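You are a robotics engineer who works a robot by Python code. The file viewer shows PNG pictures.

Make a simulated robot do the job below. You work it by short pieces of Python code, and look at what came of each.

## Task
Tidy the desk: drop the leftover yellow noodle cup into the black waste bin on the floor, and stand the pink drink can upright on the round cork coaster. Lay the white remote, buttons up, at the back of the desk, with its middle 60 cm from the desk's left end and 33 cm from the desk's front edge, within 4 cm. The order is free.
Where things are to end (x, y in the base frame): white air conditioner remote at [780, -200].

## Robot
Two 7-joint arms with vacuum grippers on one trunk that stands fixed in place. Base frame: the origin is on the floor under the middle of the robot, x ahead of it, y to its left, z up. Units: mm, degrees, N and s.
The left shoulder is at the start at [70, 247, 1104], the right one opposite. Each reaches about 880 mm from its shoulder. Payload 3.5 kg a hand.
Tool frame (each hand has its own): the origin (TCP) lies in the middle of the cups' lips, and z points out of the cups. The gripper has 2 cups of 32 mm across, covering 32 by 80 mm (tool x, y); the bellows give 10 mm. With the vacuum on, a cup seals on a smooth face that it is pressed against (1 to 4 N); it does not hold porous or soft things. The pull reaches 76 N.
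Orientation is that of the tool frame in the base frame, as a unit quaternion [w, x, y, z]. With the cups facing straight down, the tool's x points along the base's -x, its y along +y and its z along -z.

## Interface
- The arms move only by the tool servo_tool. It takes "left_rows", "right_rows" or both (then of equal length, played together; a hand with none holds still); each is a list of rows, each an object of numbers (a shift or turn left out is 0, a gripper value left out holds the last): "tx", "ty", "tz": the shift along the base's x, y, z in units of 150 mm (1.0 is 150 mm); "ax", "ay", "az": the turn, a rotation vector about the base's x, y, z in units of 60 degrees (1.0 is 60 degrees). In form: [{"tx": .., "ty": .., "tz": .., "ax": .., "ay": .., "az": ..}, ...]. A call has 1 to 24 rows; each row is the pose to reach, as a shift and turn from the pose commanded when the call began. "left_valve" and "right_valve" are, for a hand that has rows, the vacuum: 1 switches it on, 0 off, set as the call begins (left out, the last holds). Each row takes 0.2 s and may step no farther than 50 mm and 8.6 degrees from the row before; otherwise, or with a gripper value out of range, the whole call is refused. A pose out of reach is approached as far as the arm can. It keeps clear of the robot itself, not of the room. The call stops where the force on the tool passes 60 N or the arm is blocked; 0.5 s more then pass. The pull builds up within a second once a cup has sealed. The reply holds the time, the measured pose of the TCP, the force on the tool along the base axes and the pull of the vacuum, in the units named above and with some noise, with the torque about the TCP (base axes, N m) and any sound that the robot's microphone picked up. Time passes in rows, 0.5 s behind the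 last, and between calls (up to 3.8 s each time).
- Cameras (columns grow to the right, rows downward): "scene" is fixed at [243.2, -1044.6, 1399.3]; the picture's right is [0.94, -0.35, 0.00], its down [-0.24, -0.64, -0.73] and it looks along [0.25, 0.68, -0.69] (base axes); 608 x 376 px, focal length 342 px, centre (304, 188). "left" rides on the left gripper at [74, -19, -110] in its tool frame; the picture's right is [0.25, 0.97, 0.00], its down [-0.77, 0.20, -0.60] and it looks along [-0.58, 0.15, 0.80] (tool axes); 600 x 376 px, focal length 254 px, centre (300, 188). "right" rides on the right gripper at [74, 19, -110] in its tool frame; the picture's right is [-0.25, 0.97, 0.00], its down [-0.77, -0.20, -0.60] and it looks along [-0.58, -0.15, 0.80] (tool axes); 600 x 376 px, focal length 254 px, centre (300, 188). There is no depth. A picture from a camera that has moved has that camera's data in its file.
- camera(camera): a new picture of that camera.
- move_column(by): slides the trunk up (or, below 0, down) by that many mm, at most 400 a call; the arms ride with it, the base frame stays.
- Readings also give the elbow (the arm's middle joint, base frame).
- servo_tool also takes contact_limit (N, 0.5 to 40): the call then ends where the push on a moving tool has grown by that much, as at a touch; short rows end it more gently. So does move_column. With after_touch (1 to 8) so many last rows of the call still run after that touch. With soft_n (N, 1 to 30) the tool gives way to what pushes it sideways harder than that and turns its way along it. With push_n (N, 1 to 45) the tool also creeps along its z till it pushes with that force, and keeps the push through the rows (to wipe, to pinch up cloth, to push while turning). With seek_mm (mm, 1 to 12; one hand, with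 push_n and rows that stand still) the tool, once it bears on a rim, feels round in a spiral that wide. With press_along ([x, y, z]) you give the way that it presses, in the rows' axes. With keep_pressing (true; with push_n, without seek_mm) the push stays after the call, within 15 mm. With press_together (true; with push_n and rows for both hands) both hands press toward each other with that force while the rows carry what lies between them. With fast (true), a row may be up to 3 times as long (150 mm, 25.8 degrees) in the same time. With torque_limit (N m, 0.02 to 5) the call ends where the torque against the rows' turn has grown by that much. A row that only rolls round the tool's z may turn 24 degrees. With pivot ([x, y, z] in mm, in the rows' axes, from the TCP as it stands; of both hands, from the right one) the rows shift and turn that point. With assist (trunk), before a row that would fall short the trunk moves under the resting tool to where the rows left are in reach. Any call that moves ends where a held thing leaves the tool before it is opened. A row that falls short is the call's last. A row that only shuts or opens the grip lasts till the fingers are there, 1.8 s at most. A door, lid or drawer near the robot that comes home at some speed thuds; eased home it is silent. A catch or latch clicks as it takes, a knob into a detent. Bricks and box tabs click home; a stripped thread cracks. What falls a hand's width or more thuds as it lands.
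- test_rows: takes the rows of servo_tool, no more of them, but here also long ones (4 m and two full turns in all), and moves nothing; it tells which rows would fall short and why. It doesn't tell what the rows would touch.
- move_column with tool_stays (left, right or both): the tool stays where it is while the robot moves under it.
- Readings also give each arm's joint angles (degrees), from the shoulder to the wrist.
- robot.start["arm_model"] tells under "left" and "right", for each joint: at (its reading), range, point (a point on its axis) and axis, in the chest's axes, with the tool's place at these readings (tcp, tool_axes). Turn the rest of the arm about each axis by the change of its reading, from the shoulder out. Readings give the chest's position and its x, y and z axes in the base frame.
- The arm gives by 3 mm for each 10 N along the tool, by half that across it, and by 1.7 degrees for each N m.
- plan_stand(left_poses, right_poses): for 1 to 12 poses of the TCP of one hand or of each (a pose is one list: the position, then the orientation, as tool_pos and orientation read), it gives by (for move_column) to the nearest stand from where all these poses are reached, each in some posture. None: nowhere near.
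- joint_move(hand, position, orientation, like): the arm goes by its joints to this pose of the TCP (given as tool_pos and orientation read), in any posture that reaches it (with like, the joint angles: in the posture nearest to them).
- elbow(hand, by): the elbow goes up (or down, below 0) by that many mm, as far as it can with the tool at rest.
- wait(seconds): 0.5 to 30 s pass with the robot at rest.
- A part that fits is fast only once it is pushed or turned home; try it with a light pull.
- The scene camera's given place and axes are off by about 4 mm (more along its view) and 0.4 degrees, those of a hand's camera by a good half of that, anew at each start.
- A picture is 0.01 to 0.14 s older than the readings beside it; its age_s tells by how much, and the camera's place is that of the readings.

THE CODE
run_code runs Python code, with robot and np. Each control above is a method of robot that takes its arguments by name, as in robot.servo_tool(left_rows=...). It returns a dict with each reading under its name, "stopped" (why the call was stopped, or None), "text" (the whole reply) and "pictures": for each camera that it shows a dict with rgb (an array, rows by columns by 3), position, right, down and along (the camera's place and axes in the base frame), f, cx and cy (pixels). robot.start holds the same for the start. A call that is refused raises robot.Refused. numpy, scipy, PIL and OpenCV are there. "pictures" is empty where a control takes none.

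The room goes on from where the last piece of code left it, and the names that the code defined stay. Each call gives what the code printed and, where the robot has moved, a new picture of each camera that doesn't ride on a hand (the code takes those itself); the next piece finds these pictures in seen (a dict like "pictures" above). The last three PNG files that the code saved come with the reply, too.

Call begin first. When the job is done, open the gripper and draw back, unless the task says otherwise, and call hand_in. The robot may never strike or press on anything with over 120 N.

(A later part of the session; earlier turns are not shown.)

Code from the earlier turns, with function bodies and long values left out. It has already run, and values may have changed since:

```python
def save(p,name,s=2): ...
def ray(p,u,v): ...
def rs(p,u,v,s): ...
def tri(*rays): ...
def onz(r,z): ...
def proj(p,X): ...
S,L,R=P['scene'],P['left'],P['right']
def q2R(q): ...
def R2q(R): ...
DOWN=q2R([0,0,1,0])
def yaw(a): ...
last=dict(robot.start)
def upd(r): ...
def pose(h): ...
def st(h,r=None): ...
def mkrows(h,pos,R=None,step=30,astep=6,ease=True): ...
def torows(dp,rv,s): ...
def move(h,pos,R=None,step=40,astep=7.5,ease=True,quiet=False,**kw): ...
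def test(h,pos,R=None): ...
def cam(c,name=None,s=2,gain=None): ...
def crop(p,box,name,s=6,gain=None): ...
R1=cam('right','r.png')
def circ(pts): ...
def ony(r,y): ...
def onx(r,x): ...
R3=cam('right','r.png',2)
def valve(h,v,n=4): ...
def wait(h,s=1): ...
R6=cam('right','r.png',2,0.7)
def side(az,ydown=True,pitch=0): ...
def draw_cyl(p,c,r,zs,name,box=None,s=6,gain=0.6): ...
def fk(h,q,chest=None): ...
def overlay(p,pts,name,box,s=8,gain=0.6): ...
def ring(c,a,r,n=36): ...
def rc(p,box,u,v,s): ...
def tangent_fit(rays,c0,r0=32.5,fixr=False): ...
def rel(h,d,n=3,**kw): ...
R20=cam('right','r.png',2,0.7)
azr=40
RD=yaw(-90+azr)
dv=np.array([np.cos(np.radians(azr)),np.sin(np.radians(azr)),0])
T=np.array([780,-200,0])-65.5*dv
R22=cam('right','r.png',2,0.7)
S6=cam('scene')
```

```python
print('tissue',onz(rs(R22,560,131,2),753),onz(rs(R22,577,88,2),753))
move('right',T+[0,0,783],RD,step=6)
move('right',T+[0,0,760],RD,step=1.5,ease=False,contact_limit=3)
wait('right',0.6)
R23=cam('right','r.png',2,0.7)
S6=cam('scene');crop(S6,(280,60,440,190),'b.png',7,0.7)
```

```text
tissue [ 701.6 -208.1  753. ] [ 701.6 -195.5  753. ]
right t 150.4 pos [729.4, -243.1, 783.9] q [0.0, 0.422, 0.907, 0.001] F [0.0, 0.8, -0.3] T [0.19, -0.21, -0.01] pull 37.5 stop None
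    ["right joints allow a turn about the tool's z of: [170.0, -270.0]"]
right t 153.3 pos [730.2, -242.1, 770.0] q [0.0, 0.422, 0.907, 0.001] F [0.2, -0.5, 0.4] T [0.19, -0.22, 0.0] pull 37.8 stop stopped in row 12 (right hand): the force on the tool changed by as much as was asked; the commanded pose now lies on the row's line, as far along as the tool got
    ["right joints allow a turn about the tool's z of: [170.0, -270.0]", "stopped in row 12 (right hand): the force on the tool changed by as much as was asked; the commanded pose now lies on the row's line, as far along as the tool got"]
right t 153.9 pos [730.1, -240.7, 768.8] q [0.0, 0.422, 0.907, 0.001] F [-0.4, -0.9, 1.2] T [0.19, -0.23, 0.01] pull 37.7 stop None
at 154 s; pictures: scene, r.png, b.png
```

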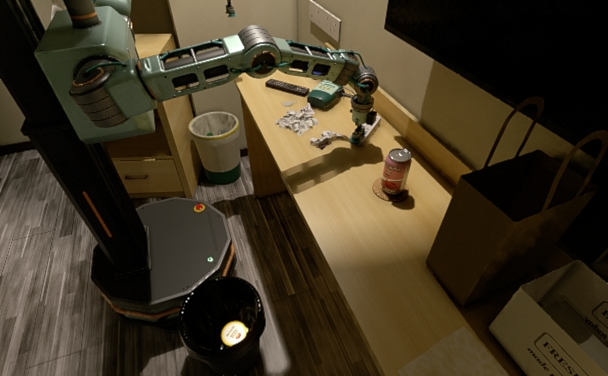

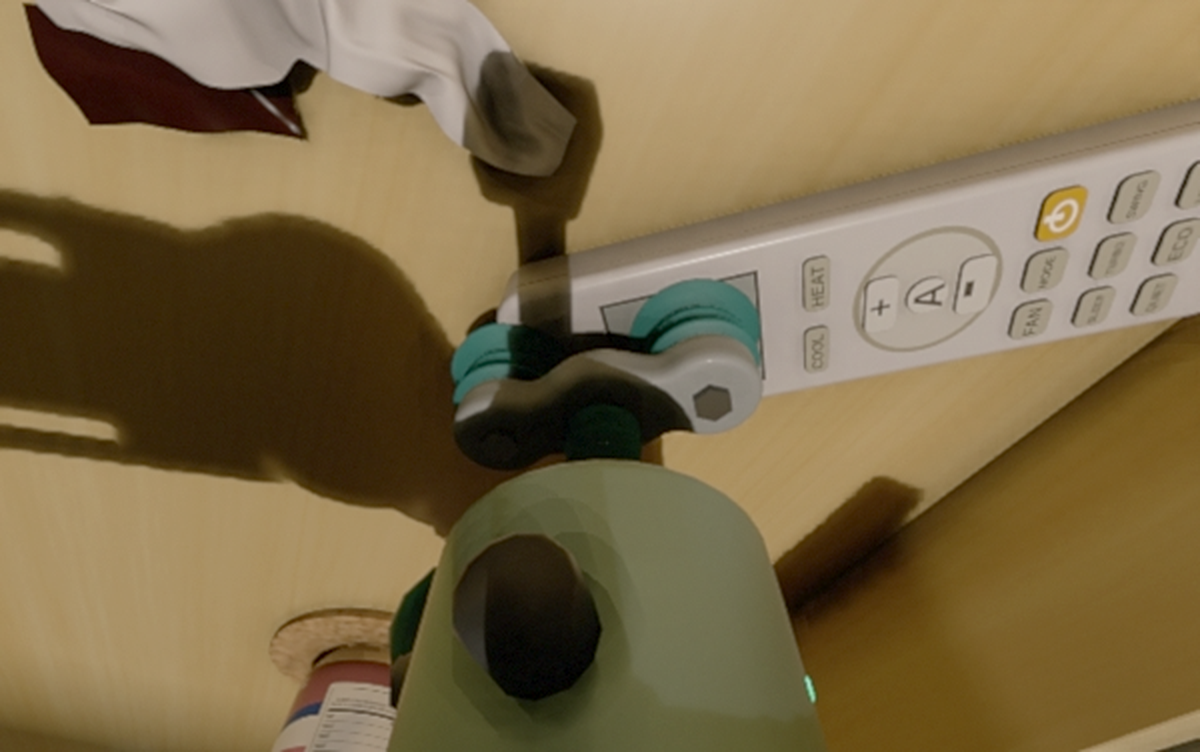

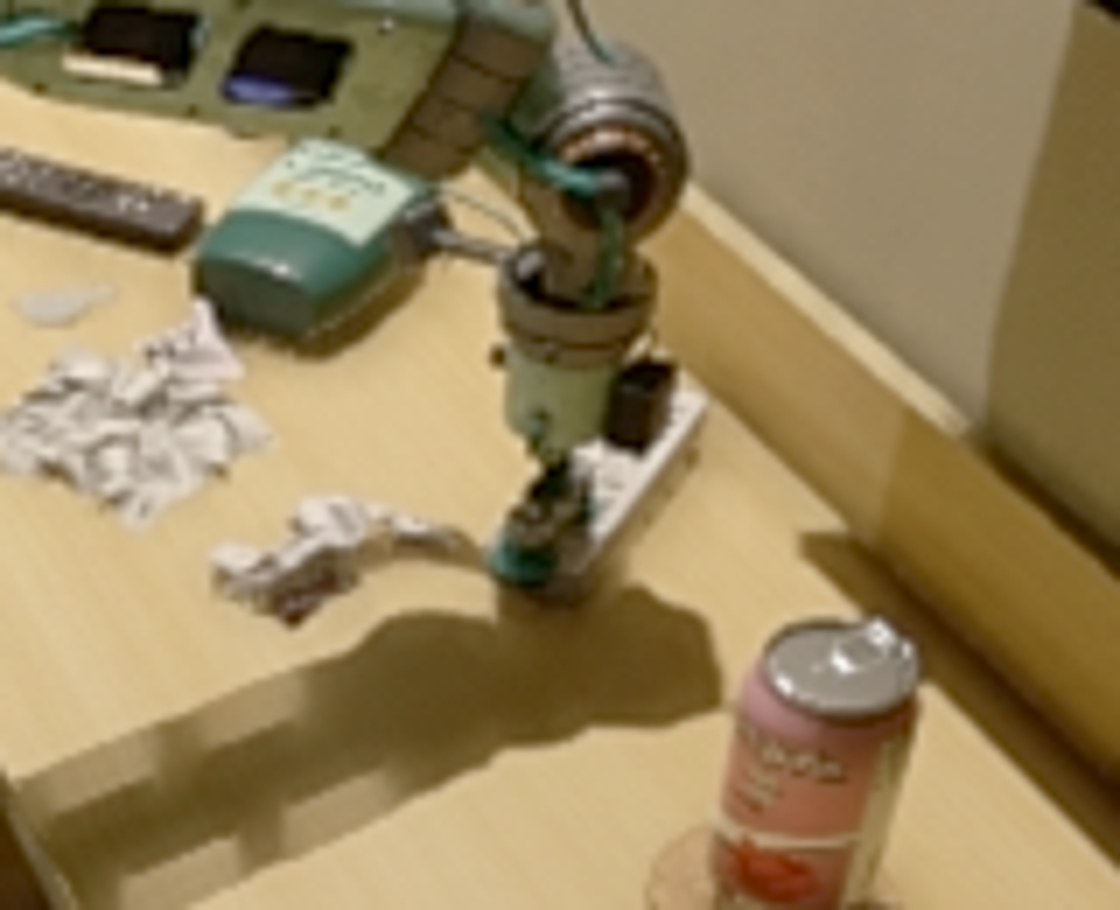

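```python
valve('right',0,6)
p,_=pose('right')
move('right',p+[0,0,30],RD,step=6)
move('right',[725,-235,900],RD,step=20)
R24=cam('right','r.png',2,0.7)
```

```text
right t 155.5 pos [730.2, -240.7, 768.8] q [0.0, 0.421, 0.907, -0.003] F [-0.6, -0.7, 0.9] T [0.02, 0.03, -0.02] pull 0.1 stop None
right t 157.3 pos [730.1, -241.5, 799.5] q [0.0, 0.422, 0.907, 0.002] F [0.2, 0.3, 1.0] T [-0.03, 0.03, 0.01] pull 0.1 stop None
    ["right joints allow a turn about the tool's z of: [170.0, -270.0]"]
right t 159.3 pos [725.0, -235.4, 899.9] q [0.001, 0.426, 0.905, -0.002] F [0.5, -0.8, 0.0] T [-0.03, 0.0, 0.0] pull 0.1 stop None
    ["right joints allow a turn about the tool's z of: [170.0, -270.0]"]
at 159 s; pictures: scene, r.png
```

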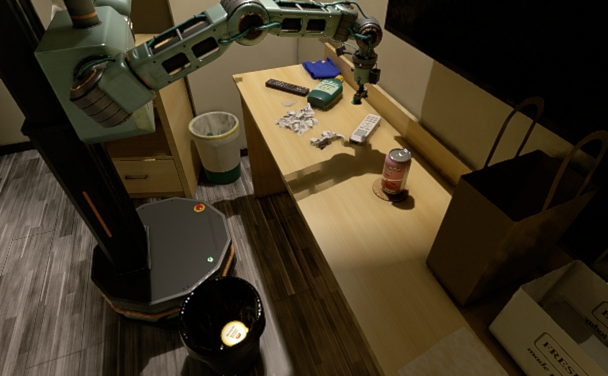

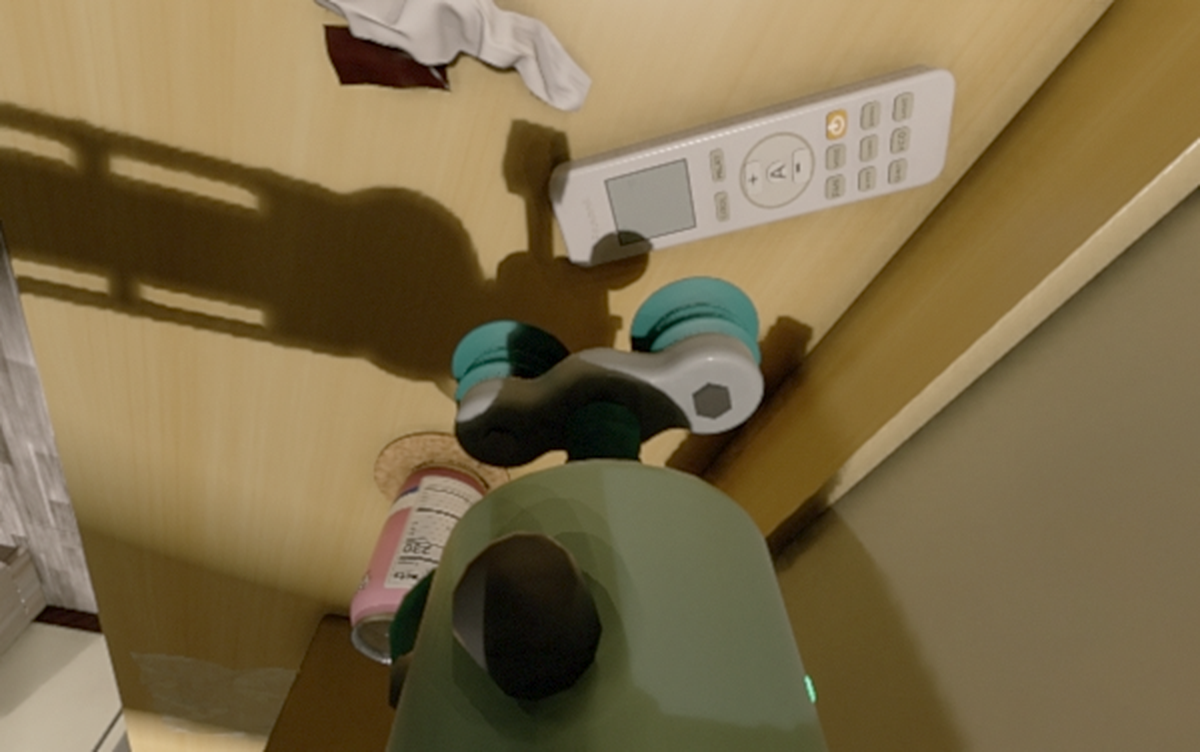

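```python
a=onz(rs(R24,562,222,2),771);b=onz(rs(R24,950,125,2),771)
print(a,b,(a+b)/2,np.linalg.norm(a-b))
move('right',[560,-250,960],yaw(-20),step=30)
r=upd(robot.move_column(by=75)); 
move('right',[400,-380,1050],DOWN,step=35)
wait('right',2); st('left')
SF=cam('scene'); 
crop(SF,(220,40,520,310),'a.png',4,0.7);crop(S,(220,40,520,310),'b.png',4,0.7)
RF=cam('right'); save(SF,'c.png',2)
print('can top',onz(ray(SF,400,155),868))
```

```text
[ 712.8 -255.4  771. ] [ 847.1 -145.8  771. ] [ 779.95 -200.6   771.  ] 173.34546431908745
right t 161.5 pos [558.5, -250.0, 961.6] q [0.0, 0.174, 0.985, 0.003] F [0.1, -0.5, 0.7] T [0.0, 0.0, 0.01] pull 0.1 stop None
    ["right joints allow a turn about the tool's z of: [190.0, -210.0]"]
right t 165.6 pos [398.8, -378.7, 1051.7] q [0.0, -0.004, 1.0, -0.001] F [-0.2, -0.8, -0.3] T [0.03, -0.03, -0.01] pull 0.1 stop None
    ["right joints allow a turn about the tool's z of: [190.0, -150.0]"]
right t 167.6 pos [398.6, -380.4, 1052.9] q [-0.001, -0.004, 1.0, -0.001] F [-0.4, -0.6, 0.2] T [-0.02, 0.01, -0.01] pull 0.1 stop None
left t 167.6 pos [469.7, 340.3, 1084.2] q [0.0, 0.0, 1.0, 0.0] F [-0.3, -1.4, 0.7] T [0.02, 0.01, -0.01] pull 0.0 stop None
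can top [ 708.5 -490.4  868. ]
at 168 s; pictures: scene, a.png, b.png, c.png
```

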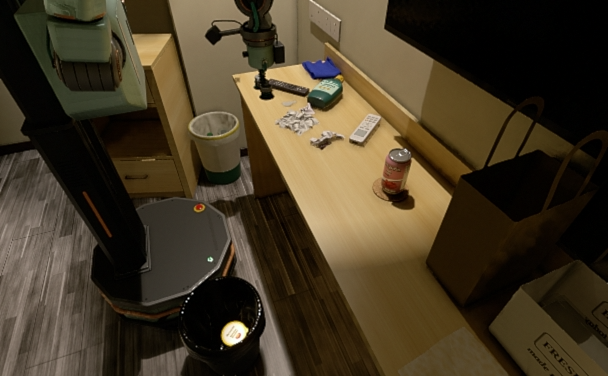

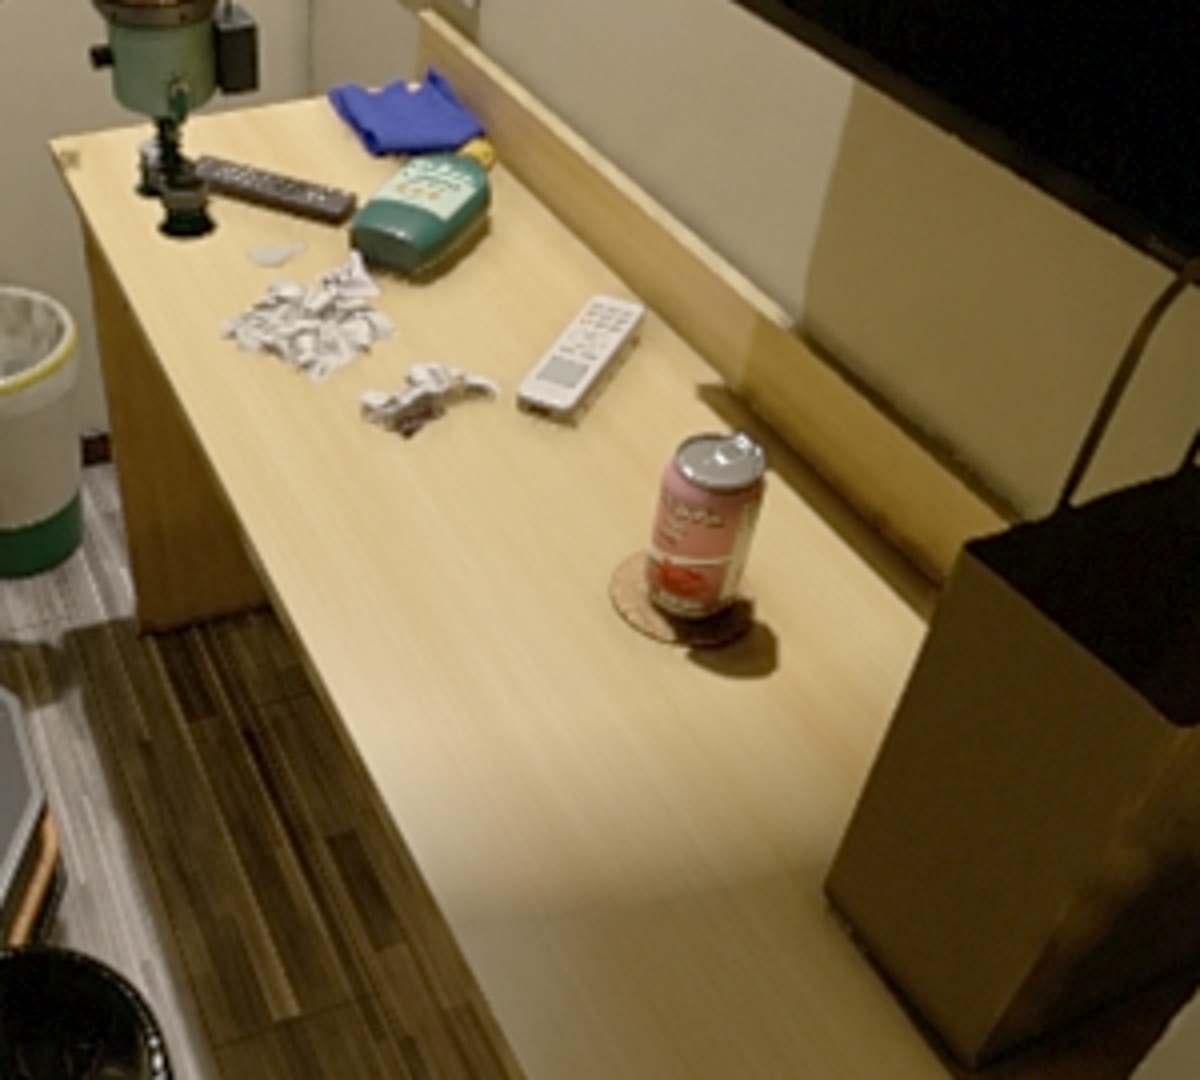

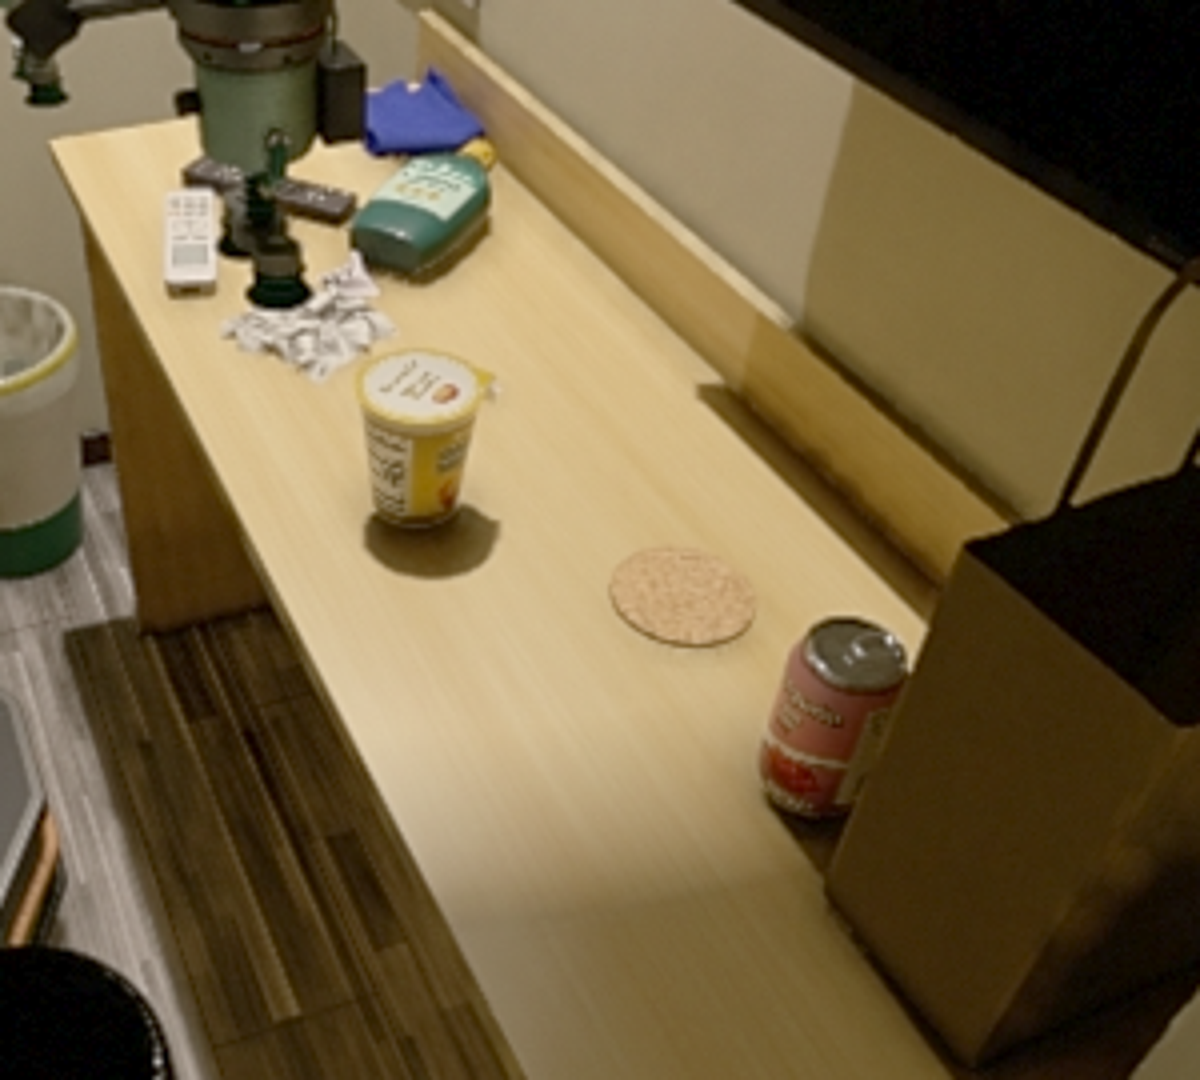

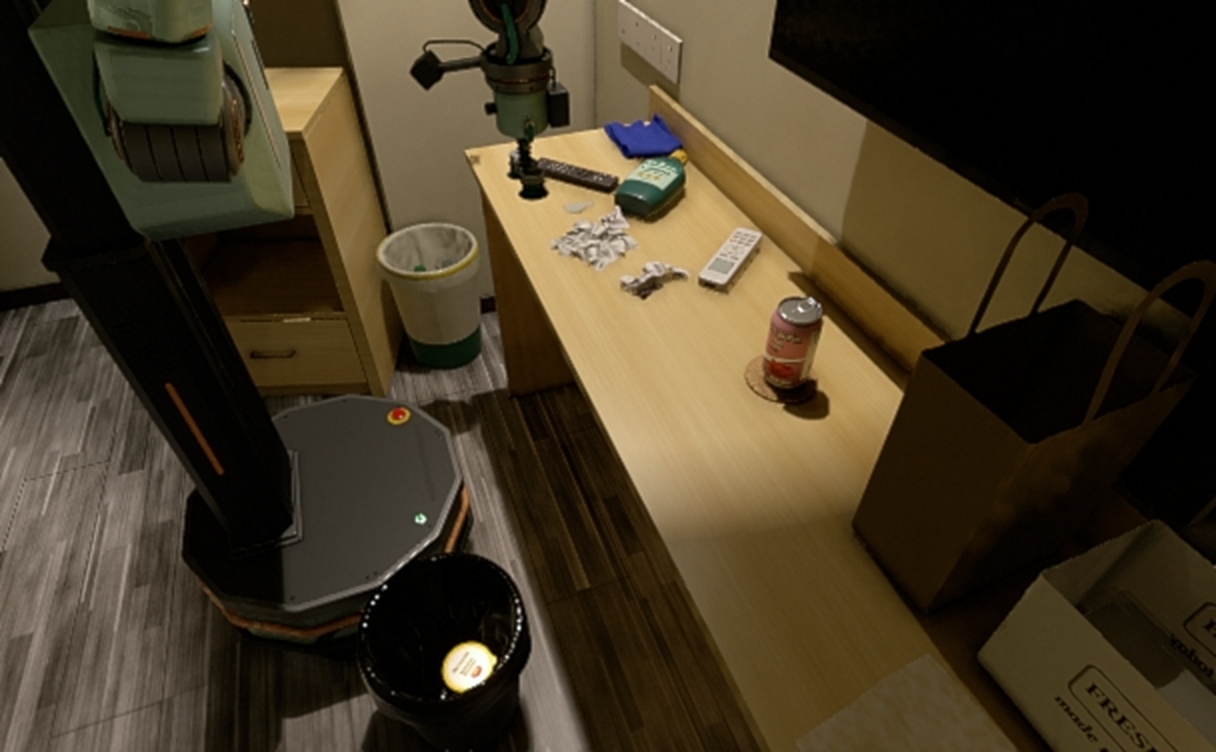

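Request:
hand_in()

```text
Handed in.
```

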